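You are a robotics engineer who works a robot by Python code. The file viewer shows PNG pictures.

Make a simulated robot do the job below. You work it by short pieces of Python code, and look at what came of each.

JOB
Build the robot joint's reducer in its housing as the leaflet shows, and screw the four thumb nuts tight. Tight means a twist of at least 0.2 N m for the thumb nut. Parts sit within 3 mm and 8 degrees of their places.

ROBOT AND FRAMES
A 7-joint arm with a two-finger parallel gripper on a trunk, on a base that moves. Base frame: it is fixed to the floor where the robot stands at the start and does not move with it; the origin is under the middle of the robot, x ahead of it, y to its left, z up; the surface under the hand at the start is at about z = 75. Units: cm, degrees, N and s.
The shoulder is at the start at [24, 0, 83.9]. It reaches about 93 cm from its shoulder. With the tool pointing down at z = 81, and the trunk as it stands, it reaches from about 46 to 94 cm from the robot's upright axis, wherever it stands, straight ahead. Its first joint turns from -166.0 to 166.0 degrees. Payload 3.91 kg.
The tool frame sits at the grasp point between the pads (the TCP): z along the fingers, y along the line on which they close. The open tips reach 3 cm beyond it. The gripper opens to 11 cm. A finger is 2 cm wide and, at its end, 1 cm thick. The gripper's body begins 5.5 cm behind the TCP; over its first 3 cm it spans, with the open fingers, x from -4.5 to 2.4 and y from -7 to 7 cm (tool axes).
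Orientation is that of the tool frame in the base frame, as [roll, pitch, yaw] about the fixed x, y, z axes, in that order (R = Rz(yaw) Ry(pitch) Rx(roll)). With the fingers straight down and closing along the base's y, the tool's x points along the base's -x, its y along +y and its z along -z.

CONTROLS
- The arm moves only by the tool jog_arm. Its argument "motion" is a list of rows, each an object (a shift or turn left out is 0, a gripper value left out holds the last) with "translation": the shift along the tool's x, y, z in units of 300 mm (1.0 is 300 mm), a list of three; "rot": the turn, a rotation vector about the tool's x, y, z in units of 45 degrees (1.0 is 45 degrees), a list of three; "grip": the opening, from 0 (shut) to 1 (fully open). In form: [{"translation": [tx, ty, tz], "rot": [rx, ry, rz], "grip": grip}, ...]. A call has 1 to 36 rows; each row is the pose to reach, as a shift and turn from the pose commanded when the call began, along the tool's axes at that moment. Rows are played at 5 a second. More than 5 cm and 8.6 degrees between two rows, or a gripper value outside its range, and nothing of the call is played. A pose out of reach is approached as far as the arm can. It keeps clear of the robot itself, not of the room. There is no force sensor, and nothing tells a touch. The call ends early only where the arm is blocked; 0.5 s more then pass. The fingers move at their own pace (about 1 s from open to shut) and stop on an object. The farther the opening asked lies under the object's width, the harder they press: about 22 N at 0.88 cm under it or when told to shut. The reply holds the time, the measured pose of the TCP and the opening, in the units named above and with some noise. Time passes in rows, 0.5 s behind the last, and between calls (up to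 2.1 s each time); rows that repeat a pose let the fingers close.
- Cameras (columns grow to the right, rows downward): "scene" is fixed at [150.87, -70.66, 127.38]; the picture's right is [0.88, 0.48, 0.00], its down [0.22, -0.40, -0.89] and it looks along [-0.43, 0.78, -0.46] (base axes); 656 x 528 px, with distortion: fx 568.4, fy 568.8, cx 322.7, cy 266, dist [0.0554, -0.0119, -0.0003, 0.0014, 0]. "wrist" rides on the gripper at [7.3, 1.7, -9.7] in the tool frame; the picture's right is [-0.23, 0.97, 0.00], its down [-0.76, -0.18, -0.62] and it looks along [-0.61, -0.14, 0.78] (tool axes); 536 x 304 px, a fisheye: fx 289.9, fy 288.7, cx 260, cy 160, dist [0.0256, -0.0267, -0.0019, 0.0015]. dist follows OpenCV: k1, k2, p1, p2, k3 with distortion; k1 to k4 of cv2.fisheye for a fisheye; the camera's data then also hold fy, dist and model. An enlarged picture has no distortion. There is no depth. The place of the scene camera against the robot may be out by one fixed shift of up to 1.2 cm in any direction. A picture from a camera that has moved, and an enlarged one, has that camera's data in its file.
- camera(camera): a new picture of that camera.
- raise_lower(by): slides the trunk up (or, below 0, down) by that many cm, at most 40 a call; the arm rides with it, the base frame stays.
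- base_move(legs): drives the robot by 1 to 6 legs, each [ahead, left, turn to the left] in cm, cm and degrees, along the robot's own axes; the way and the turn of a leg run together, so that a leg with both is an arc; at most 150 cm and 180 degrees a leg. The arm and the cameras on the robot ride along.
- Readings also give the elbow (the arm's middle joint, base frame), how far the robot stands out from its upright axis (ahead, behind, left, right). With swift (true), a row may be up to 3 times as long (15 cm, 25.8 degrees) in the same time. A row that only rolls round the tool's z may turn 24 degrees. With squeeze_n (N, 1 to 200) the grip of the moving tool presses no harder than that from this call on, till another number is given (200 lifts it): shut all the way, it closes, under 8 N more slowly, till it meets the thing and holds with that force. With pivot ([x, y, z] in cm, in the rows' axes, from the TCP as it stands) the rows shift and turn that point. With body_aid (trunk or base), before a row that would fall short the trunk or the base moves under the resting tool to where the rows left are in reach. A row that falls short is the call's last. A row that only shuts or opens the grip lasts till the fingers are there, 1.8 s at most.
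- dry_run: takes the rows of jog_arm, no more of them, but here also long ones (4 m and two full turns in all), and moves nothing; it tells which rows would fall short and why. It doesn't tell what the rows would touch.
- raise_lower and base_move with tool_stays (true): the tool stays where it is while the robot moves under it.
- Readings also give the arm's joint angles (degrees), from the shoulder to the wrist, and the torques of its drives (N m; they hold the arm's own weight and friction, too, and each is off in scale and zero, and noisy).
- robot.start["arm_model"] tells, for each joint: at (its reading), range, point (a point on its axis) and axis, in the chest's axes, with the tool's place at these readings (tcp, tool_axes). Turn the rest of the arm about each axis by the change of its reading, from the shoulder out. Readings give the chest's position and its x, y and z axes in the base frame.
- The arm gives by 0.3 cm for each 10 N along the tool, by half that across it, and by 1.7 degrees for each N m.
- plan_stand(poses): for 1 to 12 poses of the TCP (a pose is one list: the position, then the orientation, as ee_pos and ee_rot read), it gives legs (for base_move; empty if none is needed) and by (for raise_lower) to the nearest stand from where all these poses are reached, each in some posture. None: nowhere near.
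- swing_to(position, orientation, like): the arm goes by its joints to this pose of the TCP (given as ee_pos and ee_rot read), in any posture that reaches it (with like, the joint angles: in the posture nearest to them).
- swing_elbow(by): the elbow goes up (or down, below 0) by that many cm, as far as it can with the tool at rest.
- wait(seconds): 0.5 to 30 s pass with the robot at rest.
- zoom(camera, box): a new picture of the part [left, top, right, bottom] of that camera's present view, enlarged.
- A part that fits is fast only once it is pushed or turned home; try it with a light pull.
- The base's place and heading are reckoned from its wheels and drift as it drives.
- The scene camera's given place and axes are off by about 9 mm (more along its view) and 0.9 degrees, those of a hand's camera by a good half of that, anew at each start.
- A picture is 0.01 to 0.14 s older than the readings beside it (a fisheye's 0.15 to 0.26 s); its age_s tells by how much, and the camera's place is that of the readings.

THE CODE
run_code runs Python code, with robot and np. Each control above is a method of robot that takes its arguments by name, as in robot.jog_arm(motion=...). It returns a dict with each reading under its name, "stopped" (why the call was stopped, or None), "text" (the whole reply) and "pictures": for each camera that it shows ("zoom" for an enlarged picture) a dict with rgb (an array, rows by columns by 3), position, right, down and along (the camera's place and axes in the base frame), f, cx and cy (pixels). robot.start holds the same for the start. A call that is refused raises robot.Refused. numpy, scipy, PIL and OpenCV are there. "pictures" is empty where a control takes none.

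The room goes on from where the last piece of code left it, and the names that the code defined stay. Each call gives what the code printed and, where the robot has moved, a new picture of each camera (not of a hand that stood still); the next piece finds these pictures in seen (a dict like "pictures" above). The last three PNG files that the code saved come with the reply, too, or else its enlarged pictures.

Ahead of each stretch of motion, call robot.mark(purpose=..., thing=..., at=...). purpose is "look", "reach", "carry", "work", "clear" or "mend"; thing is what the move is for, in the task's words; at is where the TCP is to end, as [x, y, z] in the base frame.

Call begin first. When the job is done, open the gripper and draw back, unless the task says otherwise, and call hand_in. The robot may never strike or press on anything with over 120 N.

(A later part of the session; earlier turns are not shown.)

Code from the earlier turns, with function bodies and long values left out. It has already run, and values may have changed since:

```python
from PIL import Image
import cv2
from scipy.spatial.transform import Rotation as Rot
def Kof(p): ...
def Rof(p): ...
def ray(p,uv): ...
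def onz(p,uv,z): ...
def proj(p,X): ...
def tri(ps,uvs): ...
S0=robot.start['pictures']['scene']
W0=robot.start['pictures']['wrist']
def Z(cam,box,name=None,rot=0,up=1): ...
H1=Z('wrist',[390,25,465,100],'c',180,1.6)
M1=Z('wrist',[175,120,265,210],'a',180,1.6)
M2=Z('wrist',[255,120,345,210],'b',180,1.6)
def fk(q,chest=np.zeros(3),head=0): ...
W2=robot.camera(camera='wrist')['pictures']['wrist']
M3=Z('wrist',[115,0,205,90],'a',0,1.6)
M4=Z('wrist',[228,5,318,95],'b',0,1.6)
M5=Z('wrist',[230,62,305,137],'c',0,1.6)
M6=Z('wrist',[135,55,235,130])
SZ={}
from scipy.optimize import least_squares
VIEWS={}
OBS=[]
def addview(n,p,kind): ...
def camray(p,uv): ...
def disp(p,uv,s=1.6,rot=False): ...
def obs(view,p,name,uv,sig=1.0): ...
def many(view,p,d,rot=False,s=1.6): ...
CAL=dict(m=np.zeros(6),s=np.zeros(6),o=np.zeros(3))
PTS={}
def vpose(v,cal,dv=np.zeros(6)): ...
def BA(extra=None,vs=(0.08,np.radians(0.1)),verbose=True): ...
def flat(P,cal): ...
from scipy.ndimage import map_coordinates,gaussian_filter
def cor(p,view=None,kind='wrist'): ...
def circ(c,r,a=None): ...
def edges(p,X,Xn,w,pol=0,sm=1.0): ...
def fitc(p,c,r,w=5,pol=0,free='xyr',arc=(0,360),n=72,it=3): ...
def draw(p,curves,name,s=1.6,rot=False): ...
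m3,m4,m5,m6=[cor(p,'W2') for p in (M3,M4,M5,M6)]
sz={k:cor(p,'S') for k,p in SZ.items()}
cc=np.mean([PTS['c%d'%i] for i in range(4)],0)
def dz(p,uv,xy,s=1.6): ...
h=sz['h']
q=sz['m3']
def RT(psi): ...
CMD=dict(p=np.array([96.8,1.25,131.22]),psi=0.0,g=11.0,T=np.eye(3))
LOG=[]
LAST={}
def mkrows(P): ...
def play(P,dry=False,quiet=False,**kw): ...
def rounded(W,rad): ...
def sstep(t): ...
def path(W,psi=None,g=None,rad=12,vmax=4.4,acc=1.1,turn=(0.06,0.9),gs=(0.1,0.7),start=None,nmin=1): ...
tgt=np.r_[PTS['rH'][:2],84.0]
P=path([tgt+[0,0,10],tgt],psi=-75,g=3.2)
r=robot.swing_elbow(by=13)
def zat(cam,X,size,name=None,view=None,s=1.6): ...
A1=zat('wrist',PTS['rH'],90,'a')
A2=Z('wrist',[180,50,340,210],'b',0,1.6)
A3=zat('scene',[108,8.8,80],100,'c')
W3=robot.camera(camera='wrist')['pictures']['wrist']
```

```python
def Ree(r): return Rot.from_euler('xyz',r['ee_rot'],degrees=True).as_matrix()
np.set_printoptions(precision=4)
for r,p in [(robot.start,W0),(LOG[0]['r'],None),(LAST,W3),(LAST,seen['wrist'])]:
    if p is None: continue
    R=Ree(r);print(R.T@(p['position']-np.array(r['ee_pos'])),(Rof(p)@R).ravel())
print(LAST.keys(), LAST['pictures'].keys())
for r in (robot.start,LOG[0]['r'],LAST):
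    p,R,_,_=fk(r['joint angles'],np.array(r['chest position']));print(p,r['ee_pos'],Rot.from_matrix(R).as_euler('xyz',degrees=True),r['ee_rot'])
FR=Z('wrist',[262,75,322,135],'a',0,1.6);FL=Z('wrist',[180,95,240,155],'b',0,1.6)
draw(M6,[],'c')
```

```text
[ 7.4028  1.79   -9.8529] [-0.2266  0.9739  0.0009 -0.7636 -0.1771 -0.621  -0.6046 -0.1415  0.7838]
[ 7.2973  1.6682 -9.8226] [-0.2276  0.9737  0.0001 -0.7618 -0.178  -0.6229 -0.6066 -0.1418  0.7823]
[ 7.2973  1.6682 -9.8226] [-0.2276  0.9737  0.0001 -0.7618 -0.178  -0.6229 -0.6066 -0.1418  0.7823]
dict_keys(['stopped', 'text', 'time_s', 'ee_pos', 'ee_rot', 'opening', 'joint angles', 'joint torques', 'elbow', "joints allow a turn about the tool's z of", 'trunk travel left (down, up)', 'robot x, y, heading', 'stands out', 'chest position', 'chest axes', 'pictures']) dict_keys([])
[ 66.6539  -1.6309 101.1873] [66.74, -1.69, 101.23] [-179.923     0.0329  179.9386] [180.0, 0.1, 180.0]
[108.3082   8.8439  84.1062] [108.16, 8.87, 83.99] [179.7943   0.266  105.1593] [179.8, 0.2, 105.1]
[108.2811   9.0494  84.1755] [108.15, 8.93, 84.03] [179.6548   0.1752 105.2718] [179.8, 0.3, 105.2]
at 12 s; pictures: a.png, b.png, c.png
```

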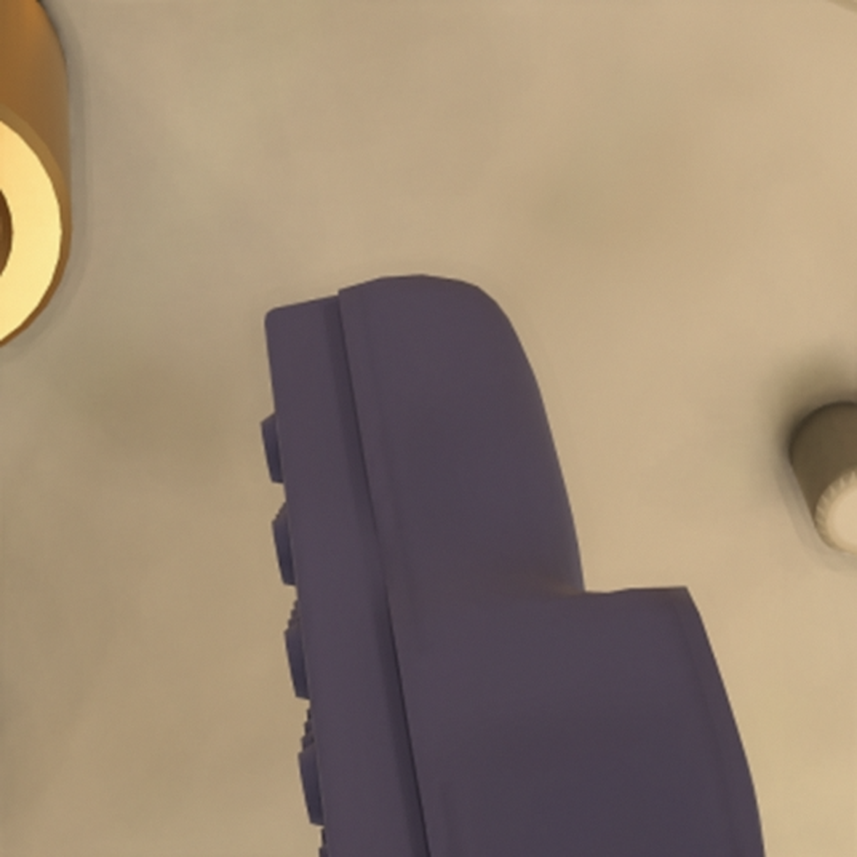

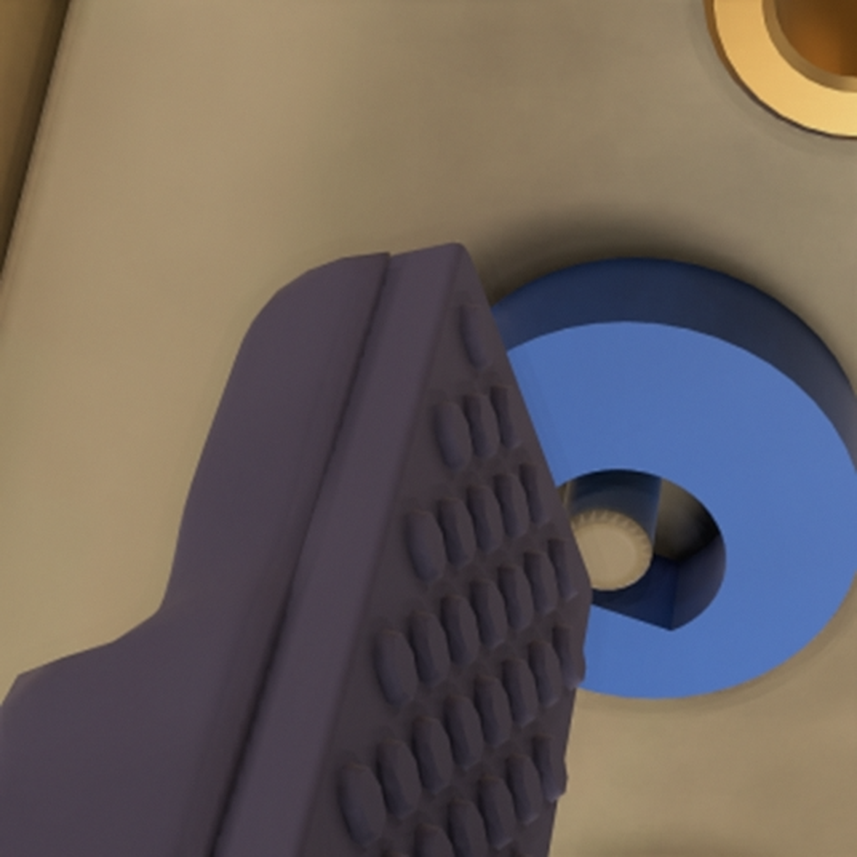

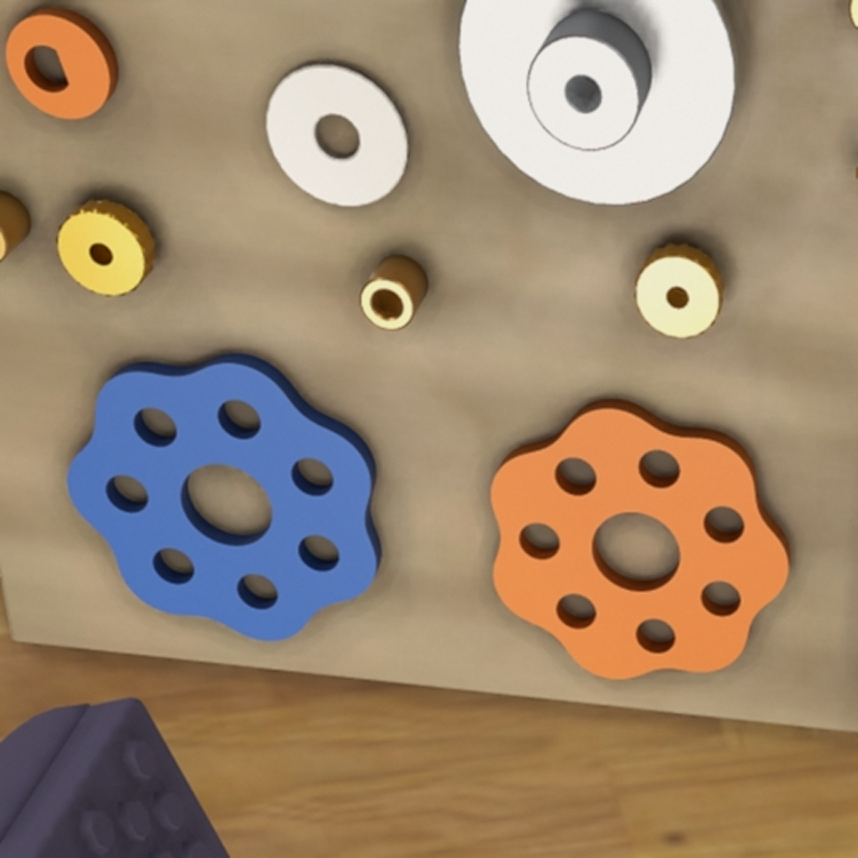

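```python
np.set_printoptions(precision=3)
CN=np.array([7.33,1.71,-9.75]);_r=np.array([-.2268,.9739,0]);_r/=np.linalg.norm(_r);_a=np.array([-.6062,-.1412,.7827]);_a-=_r*(_a@_r);_a/=np.linalg.norm(_a);RN=np.array([_r,np.cross(_a,_r),_a])
def mount(cal=None):
    cal=cal or CAL;return CN+RN.T@cal['m'][:3],Rot.from_rotvec(cal['m'][3:]).as_matrix()@RN
def toolpose(pos,R,cal=None):
    c,Rm=mount(cal);Rt=R.T@Rm;return pos-Rt@c,Rt
def intool(p):
    c,Rm=mount();q=dict(p);q.update(position=c,right=Rm[0],down=Rm[1],along=Rm[2]);return q
TOBS=[]  # (view or None, side, near, opening, z or None, ray, sigma)
def tobs(view,p,side,near,o,z,uv,s=1.6,sig=1.5): TOBS.append((view,side,near,o,z,camray(p,disp(p,uv,s)),sig/p['f']))
tobs(None,FR,1,1,3.19,3,(264,310),sig=2);tobs(None,FL,-1,1,3.19,3,(463,240),sig=2);tobs(None,FL,-1,-1,3.19,3,(592,597),sig=3);tobs(None,M6,-1,1,11.02,3,(137,697))
tobs(None,A2,1,1,3.19,None,(586,828));tobs(None,A2,-1,1,3.19,None,(8,855),sig=2.5);tobs(None,FR,1,1,3.19,None,(324,845),sig=2);tobs(None,FL,-1,1,3.19,None,(283,845),sig=4)
tobs(None,W2,1,1,11.02,3,(358,78.5),s=1,sig=1);tobs(None,W2,-1,-1,11.02,3,(158.5,154),s=1,sig=1)
tobs('W3',A3,-1,-1,3.19,3,(416,404));tobs('W3',A3,-1,1,3.19,3,(441,362),sig=2);tobs('W3',A3,1,-1,3.19,3,(610,422))
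CAL['f']=np.array([1.0,0.06])
def BA(extra=None,vs=(0.15,np.radians(0.2)),verbose=True):
    names=[n for n in dict.fromkeys(o[1] for o in OBS) if sum(o[1]==n for o in OBS)>=2]
    ob=[o for o in OBS if o[1] in names];vn=list(VIEWS)
    for n in names:
        if n not in PTS:
            A=np.zeros((3,3));b=np.zeros(3)
            for o in ob:
                if o[1]==n:
                    pos,R=vpose(VIEWS[o[0]],CAL,VIEWS[o[0]].get('dv',np.zeros(6)));d=R.T@o[2];M=np.eye(3)-np.outer(d,d);A+=M;b+=M@pos
            PTS[n]=np.linalg.solve(A,b)
    x0=np.r_[CAL['m'],CAL['s'],CAL['o'],CAL['f'],np.concatenate([VIEWS[v].get('dv',np.zeros(6)) for v in vn]),np.concatenate([PTS[n] for n in names])]
    vi=np.array([vn.index(o[0]) for o in ob]);pi=np.array([names.index(o[1]) for o in ob]);D=np.array([o[2] for o in ob]);sg=np.array([o[3] for o in ob])
    E1=np.cross(D,[0,1,0]);E1/=np.linalg.norm(E1,axis=1)[:,None];E2=np.cross(D,E1)
    def un(x): return dict(m=x[:6],s=x[6:12],o=x[12:15],f=x[15:17]),x[17:17+6*len(vn)].reshape(-1,6),x[17+6*len(vn):].reshape(-1,3)
    def tres(cal,pr):
        c,Rm=mount(cal);out=[]
        for v,side,near,o,z,d,s in TOBS:
            X=np.array([near*cal['f'][0],side*(o/2+cal['f'][1]),3 if z is None else z])
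            if z is None:
                n=np.cross(X-c,[0,0,1]);n/=np.linalg.norm(n);out+=[(Rm.T@d)@n/s];continue
            if v is None: u=Rm@(X-c)
            else:
                t,Rt=toolpose(*pr[vn.index(v)],cal);ps,Rs=pr[vn.index('S')];u=Rs@(Rt@X+t-ps)
            out+=list((u[:2]/u[2]-d[:2]/d[2])/s)
        return np.array(out)
    def f(x):
        cal,dv,P=un(x);pr=[vpose(VIEWS[v],cal,dv[i]) for i,v in enumerate(vn)]
        pos=np.array([a for a,b in pr])[vi];R=np.array([b for a,b in pr])[vi]
        c=np.einsum('nij,nj->ni',R,P[pi]-pos);c/=np.linalg.norm(c,axis=1)[:,None]
        res=[(c*E1).sum(1)/sg,(c*E2).sum(1)/sg,tres(cal,pr),cal['m'][:3]/.35,cal['m'][3:]/.006,cal['s'][:3]/1.0,cal['s'][3:]/.012,cal['o']/[.5,.5,.008],(cal['f']-[1,.05])/.05,(dv[:,:3]/vs[0]).ravel(),(dv[:,3:]/vs[1]).ravel()]
        if extra: res.append(extra(dict(zip(names,P)),cal))
        return np.concatenate(res)
    s=least_squares(f,x0,x_scale='jac',loss='soft_l1',f_scale=2.5,max_nfev=30);cal,dv,P=un(s.x)
    CAL.update(cal);PTS.update(zip(names,P))
    for i,v in enumerate(vn): VIEWS[v]['dv']=dv[i]
    n=len(ob);e=np.hypot(s.fun[:n],s.fun[n:2*n])
    if verbose:
        print('rms',np.sqrt((e**2).mean()).round(2),'worst',[(ob[i][0],ob[i][1],float(round(e[i],1))) for i in np.argsort(-e)[:5]])
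        print('finger res',tres(cal,[vpose(VIEWS[v],cal,dv[i]) for i,v in enumerate(vn)]).round(1),cal['f'])
        print('mount',mount()[0],np.degrees(cal['m'][3:]),'scene',cal['s'][:3],np.degrees(cal['s'][3:]),'odo',cal['o'][:2],np.degrees(cal['o'][2]).round(2))
    return s
def vtool(v): return toolpose(*vpose(VIEWS[v],CAL,VIEWS[v].get('dv',np.zeros(6))))
def cobs(view,p,name,r,w=5,sig=.4,pr=True,**kw):
    q=cor(p,view);x,e,fr=fitc(q,PTS[name],r,w=w,**kw)
    if pr: print(' ',view,name,x,'d',x[:2]-PTS[name][:2],round(e,2),round(fr,2))
    if fr>.6:
        OBS[:]=[o for o in OBS if not(o[0]==view and o[1]==name)];obs(view,p,name,proj(q,x[:3])[0],sig)
    return x
addview('W3',W3,'wrist')
many('W3',A2,dict(rH=(364,220),n2=(297,748),g1=(790,345),g2=(507,786),gB=(253,466)))
many('W3',W3,dict(c1=(403.5,148),c2=(479,184)),s=1)
many('W2',M4,dict(g1=(625,574),g2=(305,532),gB=(506,328)));many('S',A3,dict(g1=(760,716),gB=(323,671)));many('S',SZ['m3'],dict(g2=(618,473)))
BA(flat)
for p,k,r in [(M3,'rA',.475),(M3,'rB',.475),(M3,'rC',.475),(M3,'rD',.475),(M4,'rE',.475),(M4,'rF',.475),(M4,'rG',.475),(M4,'rH',.475),(M4,'n2',.325),(M4,'n3',.325),(M3,'n1',.325),(M6,'n4',.325),(M4,'camB',1.41),(M3,'camO',1.41),(M3,'wash',2.0),(M3,'brg',2.12),(M5,'c0',.34),(M5,'c1',.34),(M5,'c2',.34),(M5,'c3',.34)]: cobs('W2',p,k,r,w=3,pr=False)
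for p,k,r in [(M1,'rC',.475),(M1,'rD',.475),(M2,'rE',.475),(M2,'rF',.475),(M2,'rG',.475),(M2,'rH',.475),(M2,'n2',.325),(M2,'n3',.325),(M1,'n1',.325),(M1,'n4',.325),(M2,'camB',1.41),(M1,'camO',1.41),(M1,'wash',2.0)]: cobs('W1',p,k,r,w=2,pr=False)
for p,k,r in [('m3','n2',.325),('m3','n3',.325),('m3','n4',.325),('m3','camB',1.41),('m1','camO',1.41),('m1','n1',.325),('m2','wash',2.0),('m4','c0',.34),('m4','c1',.34),('m4','c2',.34),('m4','c3',.34)]: cobs('S',SZ[p],k,r,w=3,pr=False)
cobs('W3',A1,'rH',.475);cobs('W3',A2,'n2',.325);cobs('W3',A2,'camB',1.41,arc=(-60,120))
BA(flat)
t,Rt=vtool('W3');print('tool',t,Rot.from_matrix(Rt).as_euler('xyz',degrees=True),'cmd',CMD['p']);print({k:PTS[k] for k in ['rH','rA','sh','n2','camB','wash','g1']})
```

```text
rms 0.52 worst [('W2', 'g1', 1.6), ('W1', 's0', 1.6), ('S', 'gB', 1.2), ('W1', 'camB', 1.1), ('W2', 'brg', 0.9)]
finger res [ 0.7 -0.9 -0.7 -0.   0.5 -0.3 -1.4  0.5  0.8 -6.3 -0.4 -0.9 -1.5  1.   1.2 -1.8 -1.   0.1  0.1 -2.7 -0.7  0.8] [0.981 0.092]
mount [ 7.025  2.226 -9.832] [-0.185  0.145  0.044] scene [0.113 0.401 0.413] [ 0.339 -0.244 -0.429] odo [0.245 0.006] -0.03
  W3 rH [107.909   9.149  78.081   0.49 ] d [ 0.011 -0.027] 0.06 1.0
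  W3 n2 [106.904   0.133  77.629   0.331] d [-0.004 -0.039] 0.03 1.0
  W3 camB [106.531   5.123  76.843   1.406] d [-0.042 -0.052] 0.04 1.0
rms 0.56 worst [('W2', 'g1', 2.2), ('W1', 's0', 1.6), ('W2', 'g2', 1.4), ('S', 'gB', 1.3), ('W1', 'rB', 1.3)]
finger res [ 0.5 -0.9 -0.7 -0.   0.5 -0.3 -1.6  0.6  0.6 -6.5 -0.4 -1.1 -1.6  1.   1.2 -1.8 -1.1  0.2  0.  -2.6 -0.7  0.8] [0.981 0.089]
mount [ 7.03   2.215 -9.827] [-0.166  0.099  0.018] scene [-0.027  0.382  0.287] [ 0.278 -0.36  -0.457] odo [ 0.452 -0.096] -0.05
tool [108.15    8.894  84.059] [179.777   0.445 105.132] cmd [107.962   8.842  84.   ]
{'rH': array([107.96 ,   9.223,  78.105]), 'rA': array([ 96.301, -19.803,  78.104]), 'sh': array([89.955, 37.459, 81.032]), 'n2': array([106.969,   0.201,  77.635]), 'camB': array([106.595,   5.232,  76.919]), 'wash': array([104.667, -20.833,  76.485]), 'g1': array([113.527,   7.164,  76.961])}
at 12 s; pictures: none, as the robot has not moved
```

```python
TOBS[:]=[o for i,o in enumerate(TOBS) if i!=5]
BA(flat)
def fingers(o):
    w,d=CAL['f'];return [np.array([[w,s*(o/2+d),-2],[w,s*(o/2+d),3],[-w,s*(o/2+d),3],[-w,s*(o/2+d),-2]]) for s in (1,-1)]
draw(intool(A2),fingers(3.19),'a')
t,Rt=vtool('W3');ZR=PTS['rH'][2]
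want=PTS['rH']+[0,0,3-1.05];d=want-t;print('shift',d)
goal=CMD['p']+d
robot.mark(purpose='reach',thing='roller 1',at=goal.tolist())
P=path([goal+[0,0,2.2],goal],rad=1,acc=.6)
P+=[(goal,CMD['psi'],3.2),(goal,CMD['psi'],1.0)]
r=play(P)
B1=Z('wrist',[205,65,305,165],'b',0,1.6);B2=zat('scene',[108,9,78.5],100,'c')
```

```text
rms 0.55 worst [('W2', 'g1', 2.1), ('W1', 's0', 1.5), ('W2', 'g2', 1.4), ('S', 'gB', 1.3), ('W1', 'rB', 1.3)]
finger res [ 0.1 -0.7 -0.1  0.   0.8 -0.4 -1.4  0.7  0.1 -0.5 -1.9 -1.7  1.   1.2 -1.8 -0.9  0.2  0.2 -2.6 -1.   0.8] [0.979 0.081]
mount [ 7.048  2.192 -9.808] [-0.087  0.005 -0.024] scene [-0.011  0.417  0.308] [ 0.292 -0.346 -0.435] odo [ 0.447 -0.106] -0.05
shift [-0.189  0.327 -4.   ]
t 14.4 rows 8 stopped None cmd [107.773   9.169  80.   ] -75.0 ee [107.9, 9.22, 80.06] [179.9, 0.3, 105.2] open 1.51
   q [25.4, 109.2, -133.6, 91.2, -65.6, 48.7, -56.4] elbow [86.72, -9.73, 123.03] tq [0.74, 18.33, 6.01, -2.51, 0.06, -0.01, 0.05] chest [44.4, 2.91, 113.63]
at 14 s; pictures: scene, wrist, a.png, b.png, c.png
```

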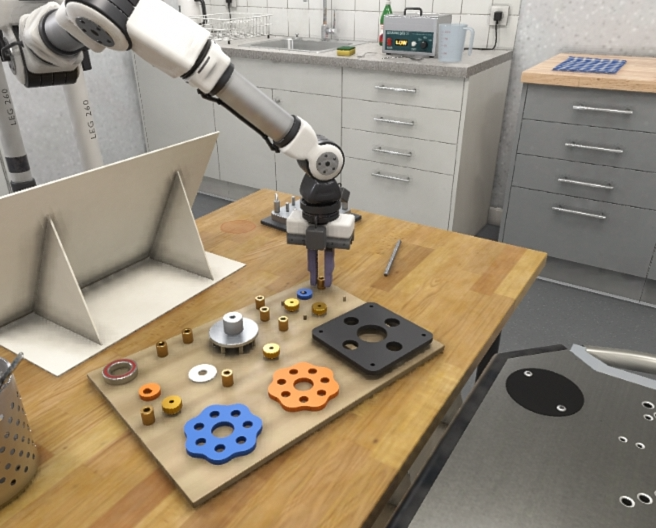

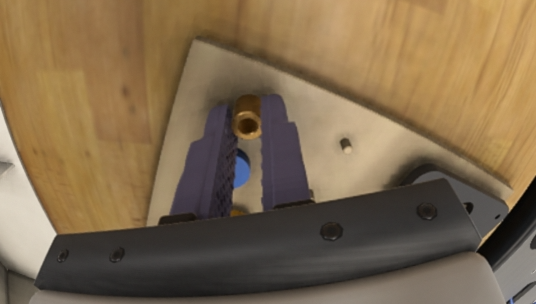

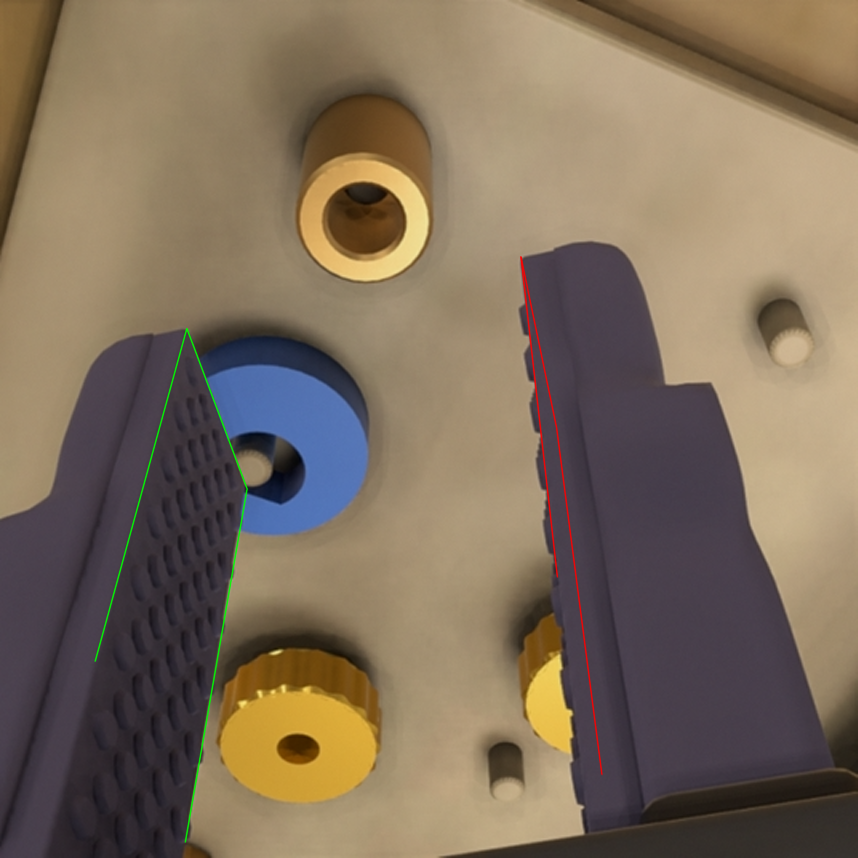

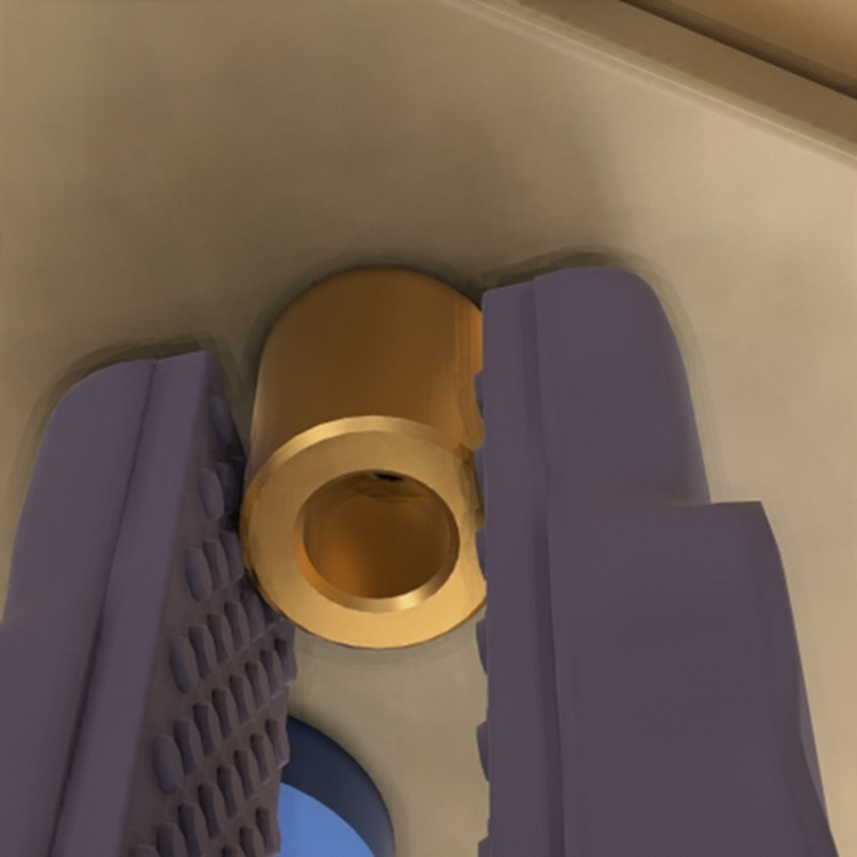

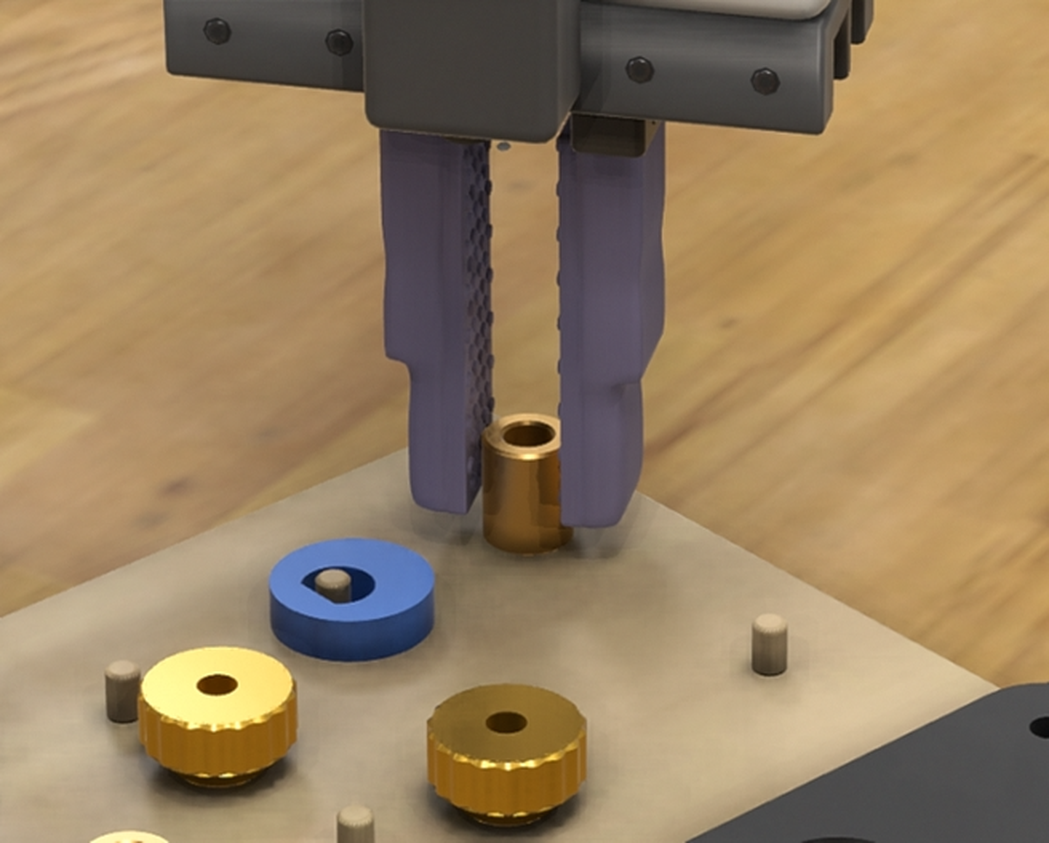

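```python
q=cor(A1,'W3');c=PTS['rH']
print('top inner',fitc(q,c,.49,w=2),'\ntop outer',fitc(q,c,.75,w=2),'\nfoot',fitc(q,c-[0,0,1.95],.8,free='z',arc=(30,150),w=10),'\nsil',fitc(q,c-[0,0,.05],.8,free='r',arc=[(-20,0),(180,200)],w=3))
q=intool(B1)
for z in (1.85,1.95,2.05): print(z,fitc(q,[0,0,z],.49,w=8))
print(fitc(q,[0,0,1.95],.49,w=8,free='xyz'))
W4=robot.camera(camera='wrist')['pictures']['wrist'];addview('W4',W4,'wrist')
tobs(None,B1,1,1,1.51,3,(482,291),sig=2);tobs(None,B1,-1,1,1.51,3,(208,350),sig=2);tobs('W4',B2,-1,-1,1.51,3,(469,514),sig=2);tobs('W4',B2,1,-1,1.51,3,(561,525),sig=2)
B3=Z('wrist',[310,110,400,200],'a',0,1.6)
HC=PTS['sh'].copy();pa=np.degrees(np.arctan2(*(PTS['p0']-PTS['p4'])[1::-1]));print(pa,[PTS[k] for k in ('p0','p6','s2','sh')])
ZP=PTS['p0'][2]
tgt=np.r_[PTS['p6'][:2],ZP+3.95+1.0]
a=CMD['p']
P=path([a+[0,0,8],[101,20,88.5],tgt+[0,0,3.5],tgt],psi=-100,rad=[5,12,3])
print(len(P),play(P,dry=True))
robot.mark(purpose='carry',thing='roller 1',at=tgt.tolist())
r=play(P)
```

```text
top inner (array([107.966,   9.224,  78.112,   0.489]), 0.0524215163042792, 1.0) 
top outer (array([107.967,   9.225,  78.112,   0.741]), 0.09259931503835586, 1.0) 
foot (array([107.966,   9.225,  76.101,   0.8  ]), 0.43081599850915253, 0.9444444444444444) 
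sil (array([107.966,   9.225,  78.062,   0.798]), 0.09583010827636061, 1.0)
1.85 (array([0.177, 0.029, 1.85 , 0.433]), 0.4438640747885092, 0.6666666666666666)
1.95 (array([ 0.069, -0.011,  1.95 ,  0.486]), 0.0946495132925685, 0.9861111111111112)
2.05 (array([ 0.01, -0.03,  2.05,  0.49]), 0.09678207560155003, 0.9861111111111112)
(array([ 0.012, -0.029,  2.047,  0.49 ]), 0.09464950974554959, 0.9861111111111112)
-10.66144020610202 [array([95.359, 36.451, 80.042]), array([88.953, 32.066, 80.045]), array([83.426, 33.008, 82.383]), array([89.952, 37.451, 81.029])]
13 every row is in reach
t 17.4 rows 13 stopped None cmd [88.953 32.066 84.992] -100.0 ee [89.2, 32.08, 84.91] [-179.9, -0.2, 80.0] open 1.51
   q [9.5, 106.7, -115.9, 111.8, -82.7, 59.9, 16.5] elbow [89.5, 0.08, 122.93] tq [1.09, 14.67, 7.88, -0.74, -0.07, -0.17, 0.11] chest [44.28, 2.9, 114.11]
at 17 s; pictures: scene, wrist, a.png
```

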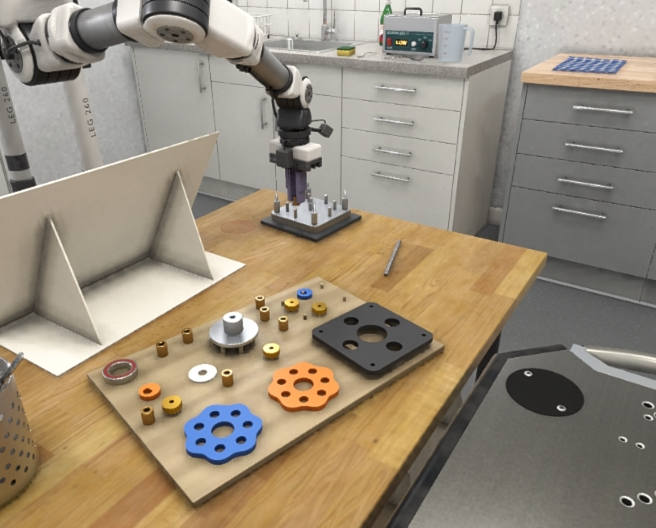

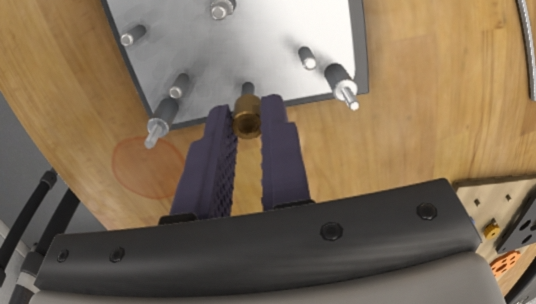

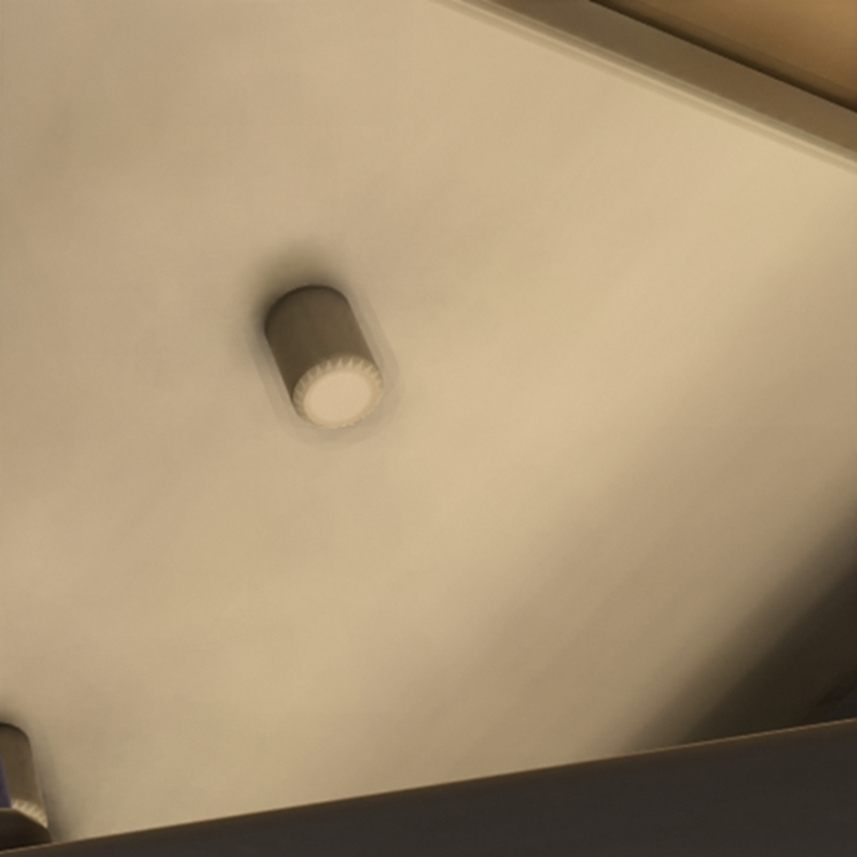

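```python
W5=robot.camera(camera='wrist')['pictures']['wrist'];addview('W5',W5,'wrist')
C1=Z('wrist',[115,0,275,160],'a',0,1.6);C2=Z('wrist',[215,0,375,160],'b',0,1.6);C3=Z('scene',[255,165,365,253],'c',0,1.6)
C4=Z('wrist',[205,65,305,165])
```

```text
at 17 s; pictures: a.png, b.png, c.png
```

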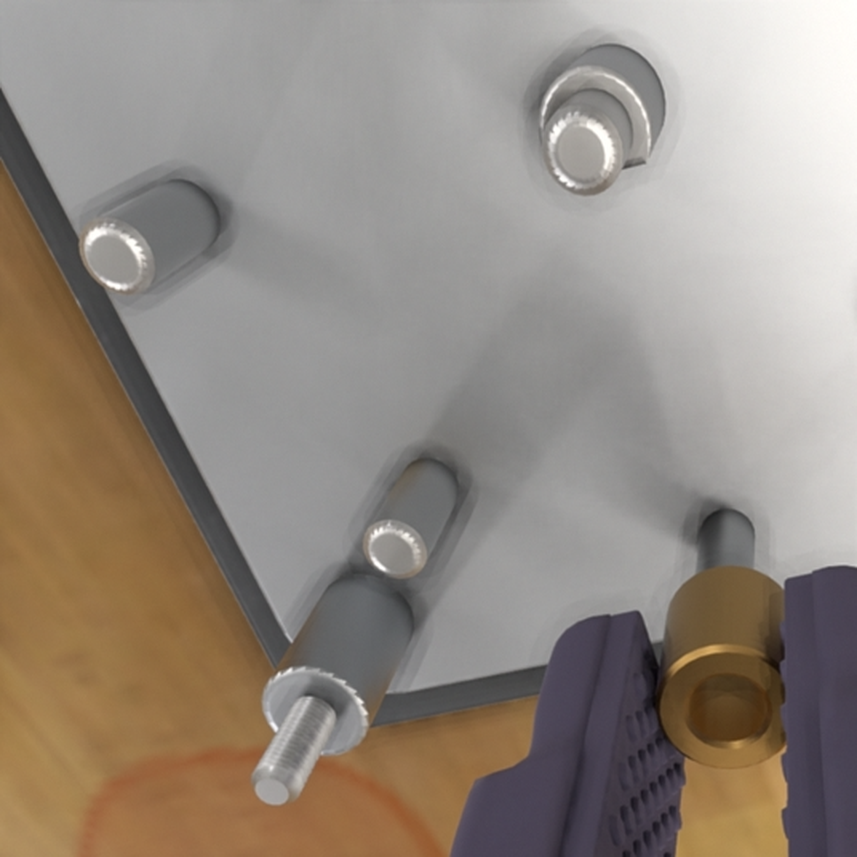

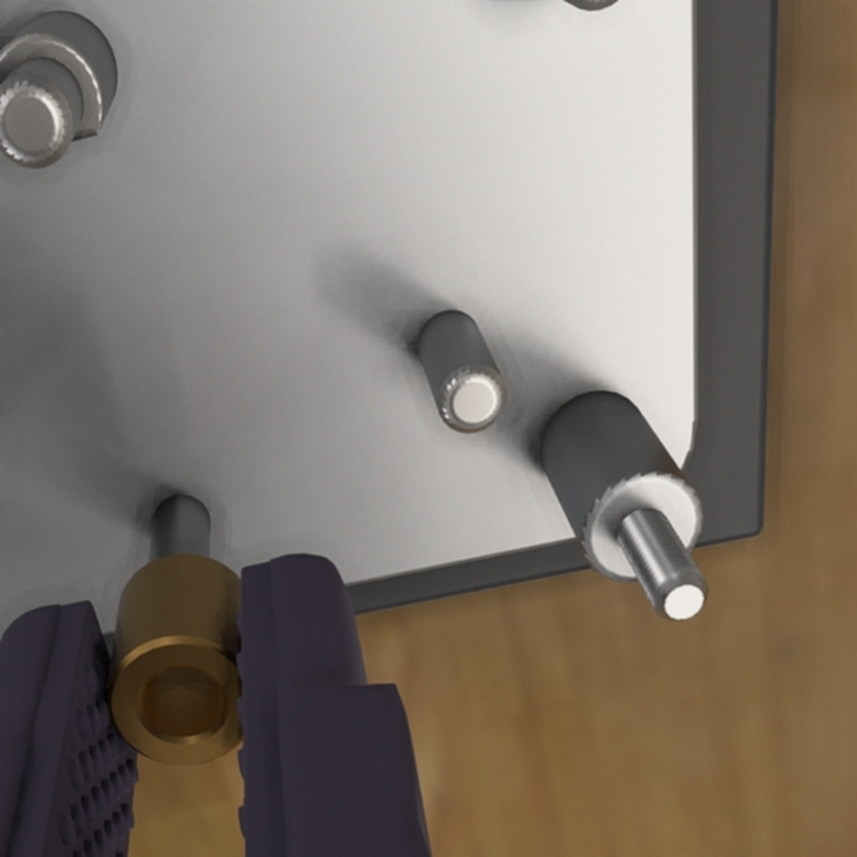

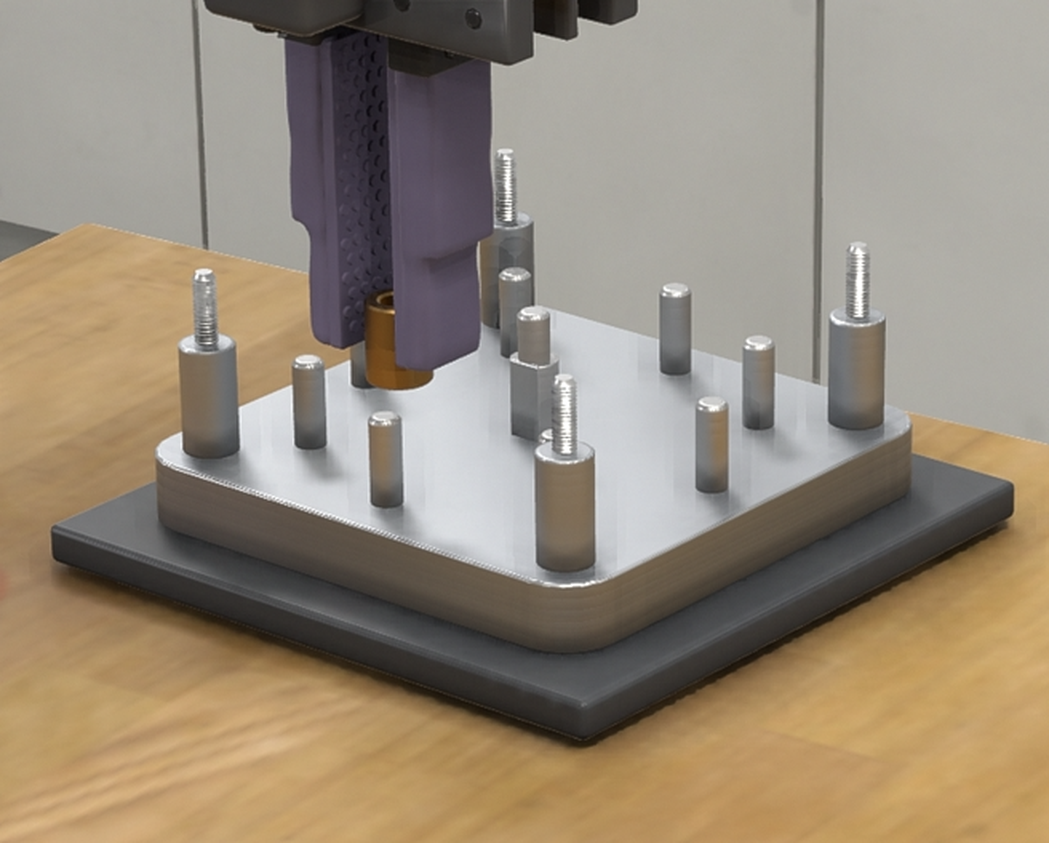

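```python
DIM=dict(Rp=5.5,rp=.4,hp=2.15,S=5.6,rs=.7,hs=2.6,ht=4.5,hd=1.9,hq=3.13)
STATE=dict(rollers=set(),top=0.0,extra=[])
def prims(D):
    L=[]
    for k in range(8):
        a=np.radians(45*k);x,y=D['Rp']*np.cos(a),D['Rp']*np.sin(a)
        L.append((x,y,D['rp'],0,D['hp'],.1))
    for k,(sx,sy) in enumerate([(1,1),(-1,1),(-1,-1),(1,-1)]): L.append((sx*D['S'],sy*D['S'],D['rs'],0,D['hs'],.04))
    for k,(sx,sy) in enumerate([(1,1),(-1,1),(-1,-1),(1,-1)]): L.append((sx*D['S'],sy*D['S'],.295,D['hs'],D['ht'],.1))
    L.append((0,0,.4,D['hd'],D['hq'],.1))
    return np.array(L)
def occ_cyl(o,X,C,m=0.0):
    # C: cx,cy,r,z0,z1 ; does the segment o->X pass through the cylinder
    d=X-o;f=o[:2]-np.array(C[:2]);a=(d[:,:2]**2).sum(1);b=d[:,:2]@f;c=f@f-(C[2]+m)**2
    q=b*b-a*c;ok=q>0;s=np.sqrt(np.clip(q,0,None));t0=(-b-s)/a;t1=(-b+s)/a
    ta=(C[3]-m-o[2])/d[:,2];tb=(C[4]+m-o[2])/d[:,2]
    lo=np.maximum(np.maximum(t0,np.minimum(ta,tb)),0);hi=np.minimum(np.minimum(t1,np.maximum(ta,tb)),.995)
    return ok&(hi>lo)
def occ_box(o,X,lo,hi):
    d=X-o;d=np.where(abs(d)<1e-9,1e-9,d);t0=(np.array(lo)-o)/d;t1=(np.array(hi)-o)/d
    return np.minimum(np.maximum(t0,t1).min(1),.998)>np.maximum(np.minimum(t0,t1).max(1),0)
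def occ_hand(Xt,op,held=(),m=.08):
    c,_=mount();o=np.zeros(len(Xt),bool)
    for s in (1,-1):
        for th,z1 in ((1.15,3),(1.65,.7)):
            y=sorted([s*(op/2-m),s*(op/2+th+m)]);o|=occ_box(c,Xt,[-1-m,y[0],-6],[1+m,y[1],z1+m])
    o|=occ_box(c,Xt,[-4.6,-7.2,-9],[2.7,7.2,-5.2])
    for C in held: o|=occ_cyl(c,Xt,C,m)
    return o
def wp(p,pos,R): 
    q=dict(p);q['_sm']=p.setdefault('_sm',{});q.update(position=pos,right=R[0],down=R[1],along=R[2]);return q
def cylsamples(o,Pm,ids):
    S=[]
    for i in ids:
        cx,cy,r,z0,z1,ch=Pm[i];v=o[:2]-[cx,cy];dd=np.linalg.norm(v)
        if dd<r+1: continue
        a0=np.arctan2(v[1],v[0]);da=np.arccos(r/dd)
        for s in (1,-1):
            for f in np.linspace(.08,.92,8): S.append((i,a0+s*da,f,0))
        if z0==0:
            for a in np.linspace(-da*.9,da*.9,12): S.append((i,a0+a,0,1))
        for a in np.linspace(da*1.08,2*np.pi-da*1.08,12): S.append((i,a0+a,1,2))
    return np.array(S)
def cylX(Pm,S,da=0,df=0,fr=1):
    C=Pm[S[:,0].astype(int)];a=S[:,1]+np.where(S[:,3]>0,da,0);f=S[:,2]+np.where(S[:,3]==0,df,0)
    return np.c_[C[:,0]+fr*C[:,2]*np.cos(a),C[:,1]+fr*C[:,2]*np.sin(a),C[:,3]+f*(C[:,4]-C[:,5]-C[:,3])]
def pin(p,pos,R,X):
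    c=(X-pos)@R.T;return c[:,:2]/c[:,2:]*p['f']+[p['cx'],p['cy']]
def collect(pics,pos,R,D,ids,w,op=None,held=(),blocks=()):
    Pm=prims(D);S=cylsamples(pos,Pm,ids);X=cylX(Pm,S);vis=np.ones(len(X),bool)
    for j,C in enumerate(Pm): vis&=~(occ_cyl(pos,X,C,.06)&(S[:,0]!=j)&(C[4]>X[:,2]+.05)&~((S[:,0]>=12)&(S[:,0]-4==j)))
    for C in blocks: vis&=~occ_cyl(pos,X,C,.05)
    if op is not None:
        t,Rt=toolpose(pos,R);vis&=~occ_hand((X-t)@Rt,op,held)
    S=S[vis];out=[]
    for p in pics:
        q=wp(p,pos,R);X=cylX(Pm,S);uv=pin(p,pos,R,X);h,wd=p['rgb'].shape[:2];ins=(uv[:,0]>8)&(uv[:,1]>8)&(uv[:,0]<wd-8)&(uv[:,1]<h-8)
        if ins.sum()<3: continue
        s=S[ins];X=X[ins];E,N,ok,gm=edges(q,X,(cylX(Pm,s,.01,.01),cylX(Pm,s,fr=1.05)),max(2.,w*p['f']/np.linalg.norm(X.mean(0)-pos)))
        ok&=gm>5;out.append((p,s[ok],E[ok],N[ok]))
    return out
def eres(data,pos,R,Pm): return np.concatenate([((pin(p,pos,R,cylX(Pm,s))-E)*N).sum(1) for p,s,E,N in data])
def track(pics,pos,R,ids,op=None,held=(),blocks=(),ws=(.12,.06,.035),tilt=.25,D=None):
    D=D or DIM;Pm=prims(D);R0=R.copy();x=np.r_[pos,0,0,0]
    for w in ws:
        data=collect(pics,x[:3],R0@Rot.from_rotvec(x[3:]).as_matrix(),D,ids,w,op,held,blocks)
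        s=least_squares(lambda y:np.r_[eres(data,y[:3],R0@Rot.from_rotvec(y[3:]).as_matrix(),Pm),3*np.degrees(y[3:])/[tilt,tilt,1]],x,loss='cauchy',f_scale=max(.5,w*12),x_scale=[1,1,1,.05,.05,.05]);x=s.x
    e=s.fun[:-3];return x[:3],R0@Rot.from_rotvec(x[3:]).as_matrix(),data,(len(e),round(float(np.median(abs(e))),2),round(float((abs(e)<1).mean()),2))
def showfit(data,pos,R,names,s=1.6):
    Pm=prims(DIM)
    for (p,S,E,N),n in zip(data,names):
        im=cv2.resize(np.ascontiguousarray(p['rgb']),None,fx=s,fy=s,interpolation=cv2.INTER_CUBIC);uv=pin(p,pos,R,cylX(Pm,S));e=((uv-E)*N).sum(1)
        for a,b in zip(uv,e): cv2.circle(im,tuple((((a+.5)*s-.5)*16).astype(int).tolist()),14,(0,255,0) if abs(b)<1 else (255,0,0),-1,cv2.LINE_AA,4)
        Image.fromarray(im).save(n+'.png')
many('W5',C1,dict(p4=(114,256),p5=(393,549),s2=(271,791),sh=(580,150)));many('W5',C2,dict(p7=(474,400),s3=(684,602)));many('W1',H1,{},True)
tobs('W5',C3,-1,-1,1.51,3,(341,347),sig=2);tobs('W5',C3,1,-1,1.51,3,(397,363),sig=2)
many('W4',B3,dict(g1=(339,397)));many('W4',B1,dict(rH=(376,541)));many('W4',W4,dict(c1=(468,207)),s=1) if 0 else None
OBS[:]=[o for o in OBS if not(o[0]=='W4' and o[1]=='rH')]
def shape(P,cal):
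    pp=np.array([P['p%d'%i] for i in range(8)]);ss=np.array([P['s%d'%i] for i in range(4)]);c=P['sh'][:2];r=list(flat(P,cal))
    for G,st in ((pp,45),(ss,90)):
        z=((G[:,0]-c[0])+1j*(G[:,1]-c[1]))*np.exp(-1j*np.radians(st*np.arange(len(G))));z=z-z.mean();r+=list(z.real/.005)+list(z.imag/.005)
    return np.array(r)
BA(shape)
pa=np.degrees(np.arctan2(*(PTS['p0']-PTS['p4'])[1::-1]));print(pa,np.linalg.norm(PTS['p0']-PTS['p4'])/2,np.linalg.norm(PTS['s0']-PTS['s1'])/2,[PTS[k] for k in ('p6','s2','sh')])
HO=np.r_[PTS['sh'][:2],PTS['p6'][2]-2.15];HR=Rot.from_euler('z',pa,degrees=True).as_matrix()
def toH(pos,R): return HR.T@(pos-HO),R@HR
pos,R=toH(*vpose(VIEWS['W5'],CAL,VIEWS['W5']['dv']));print('BA tool',toolpose(pos,R)[0])
pos,R,data,st=track([C1,C2],pos,R,range(17),1.51,[(0,0,.8,2,4.05)],[(0,0,.6,0,1.9)]);print(st)
t,Rt=toolpose(pos,R);print('tool in H',t,Rot.from_matrix(Rt).as_euler('xyz',degrees=True));showfit(data,pos,R,'ab')
HV=[([C1,C2],pos,R,data)]
ps,Rs=toH(*vpose(VIEWS['S'],CAL));ps2,Rs2,data,st=track([SZ['h']],ps,Rs,range(17),ws=(.1,.08),tilt=.05);print(st,ps,ps2);showfit(data,ps2,Rs2,'c')
```

```text
rms 0.59 worst [('W2', 'g1', 2.2), ('W1', 's0', 1.5), ('W2', 'g2', 1.4), ('W1', 's1', 1.3), ('W1', 'rB', 1.3)]
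finger res [ 0.1 -0.5 -0.2  0.   0.6 -0.5 -0.8  0.4  0.2 -0.4 -1.8 -2.   1.2  1.3 -1.9 -1.1  0.4  0.  -2.5 -0.9  1.1  0.2 -0.1  0.1 -0.2 -0.4  0.   0.6 -0.2
 -0.4 -1.2 -0.8 -1.1] [0.981 0.087]
mount [ 7.069  2.195 -9.857] [-0.112 -0.024  0.017] scene [-0.022  0.496  0.31 ] [ 0.3   -0.3   -0.412] odo [ 0.41  -0.113] -0.05
-10.671917638528386 5.480938958326616 5.585604628433252 [array([88.844, 32.103, 80.022]), array([83.336, 33.033, 82.361]), array([89.859, 37.489, 81.012])]
BA tool [ 0.259 -5.379  7.111]
(271, 0.22, 0.86)
tool in H [ 0.242 -5.329  7.251] [179.91   -0.109  90.666]
(464, 0.26, 0.88) [ 79.87  -94.497  49.818] [ 79.849 -94.498  49.818]
at 17 s; pictures: a.png, b.png, c.png
```

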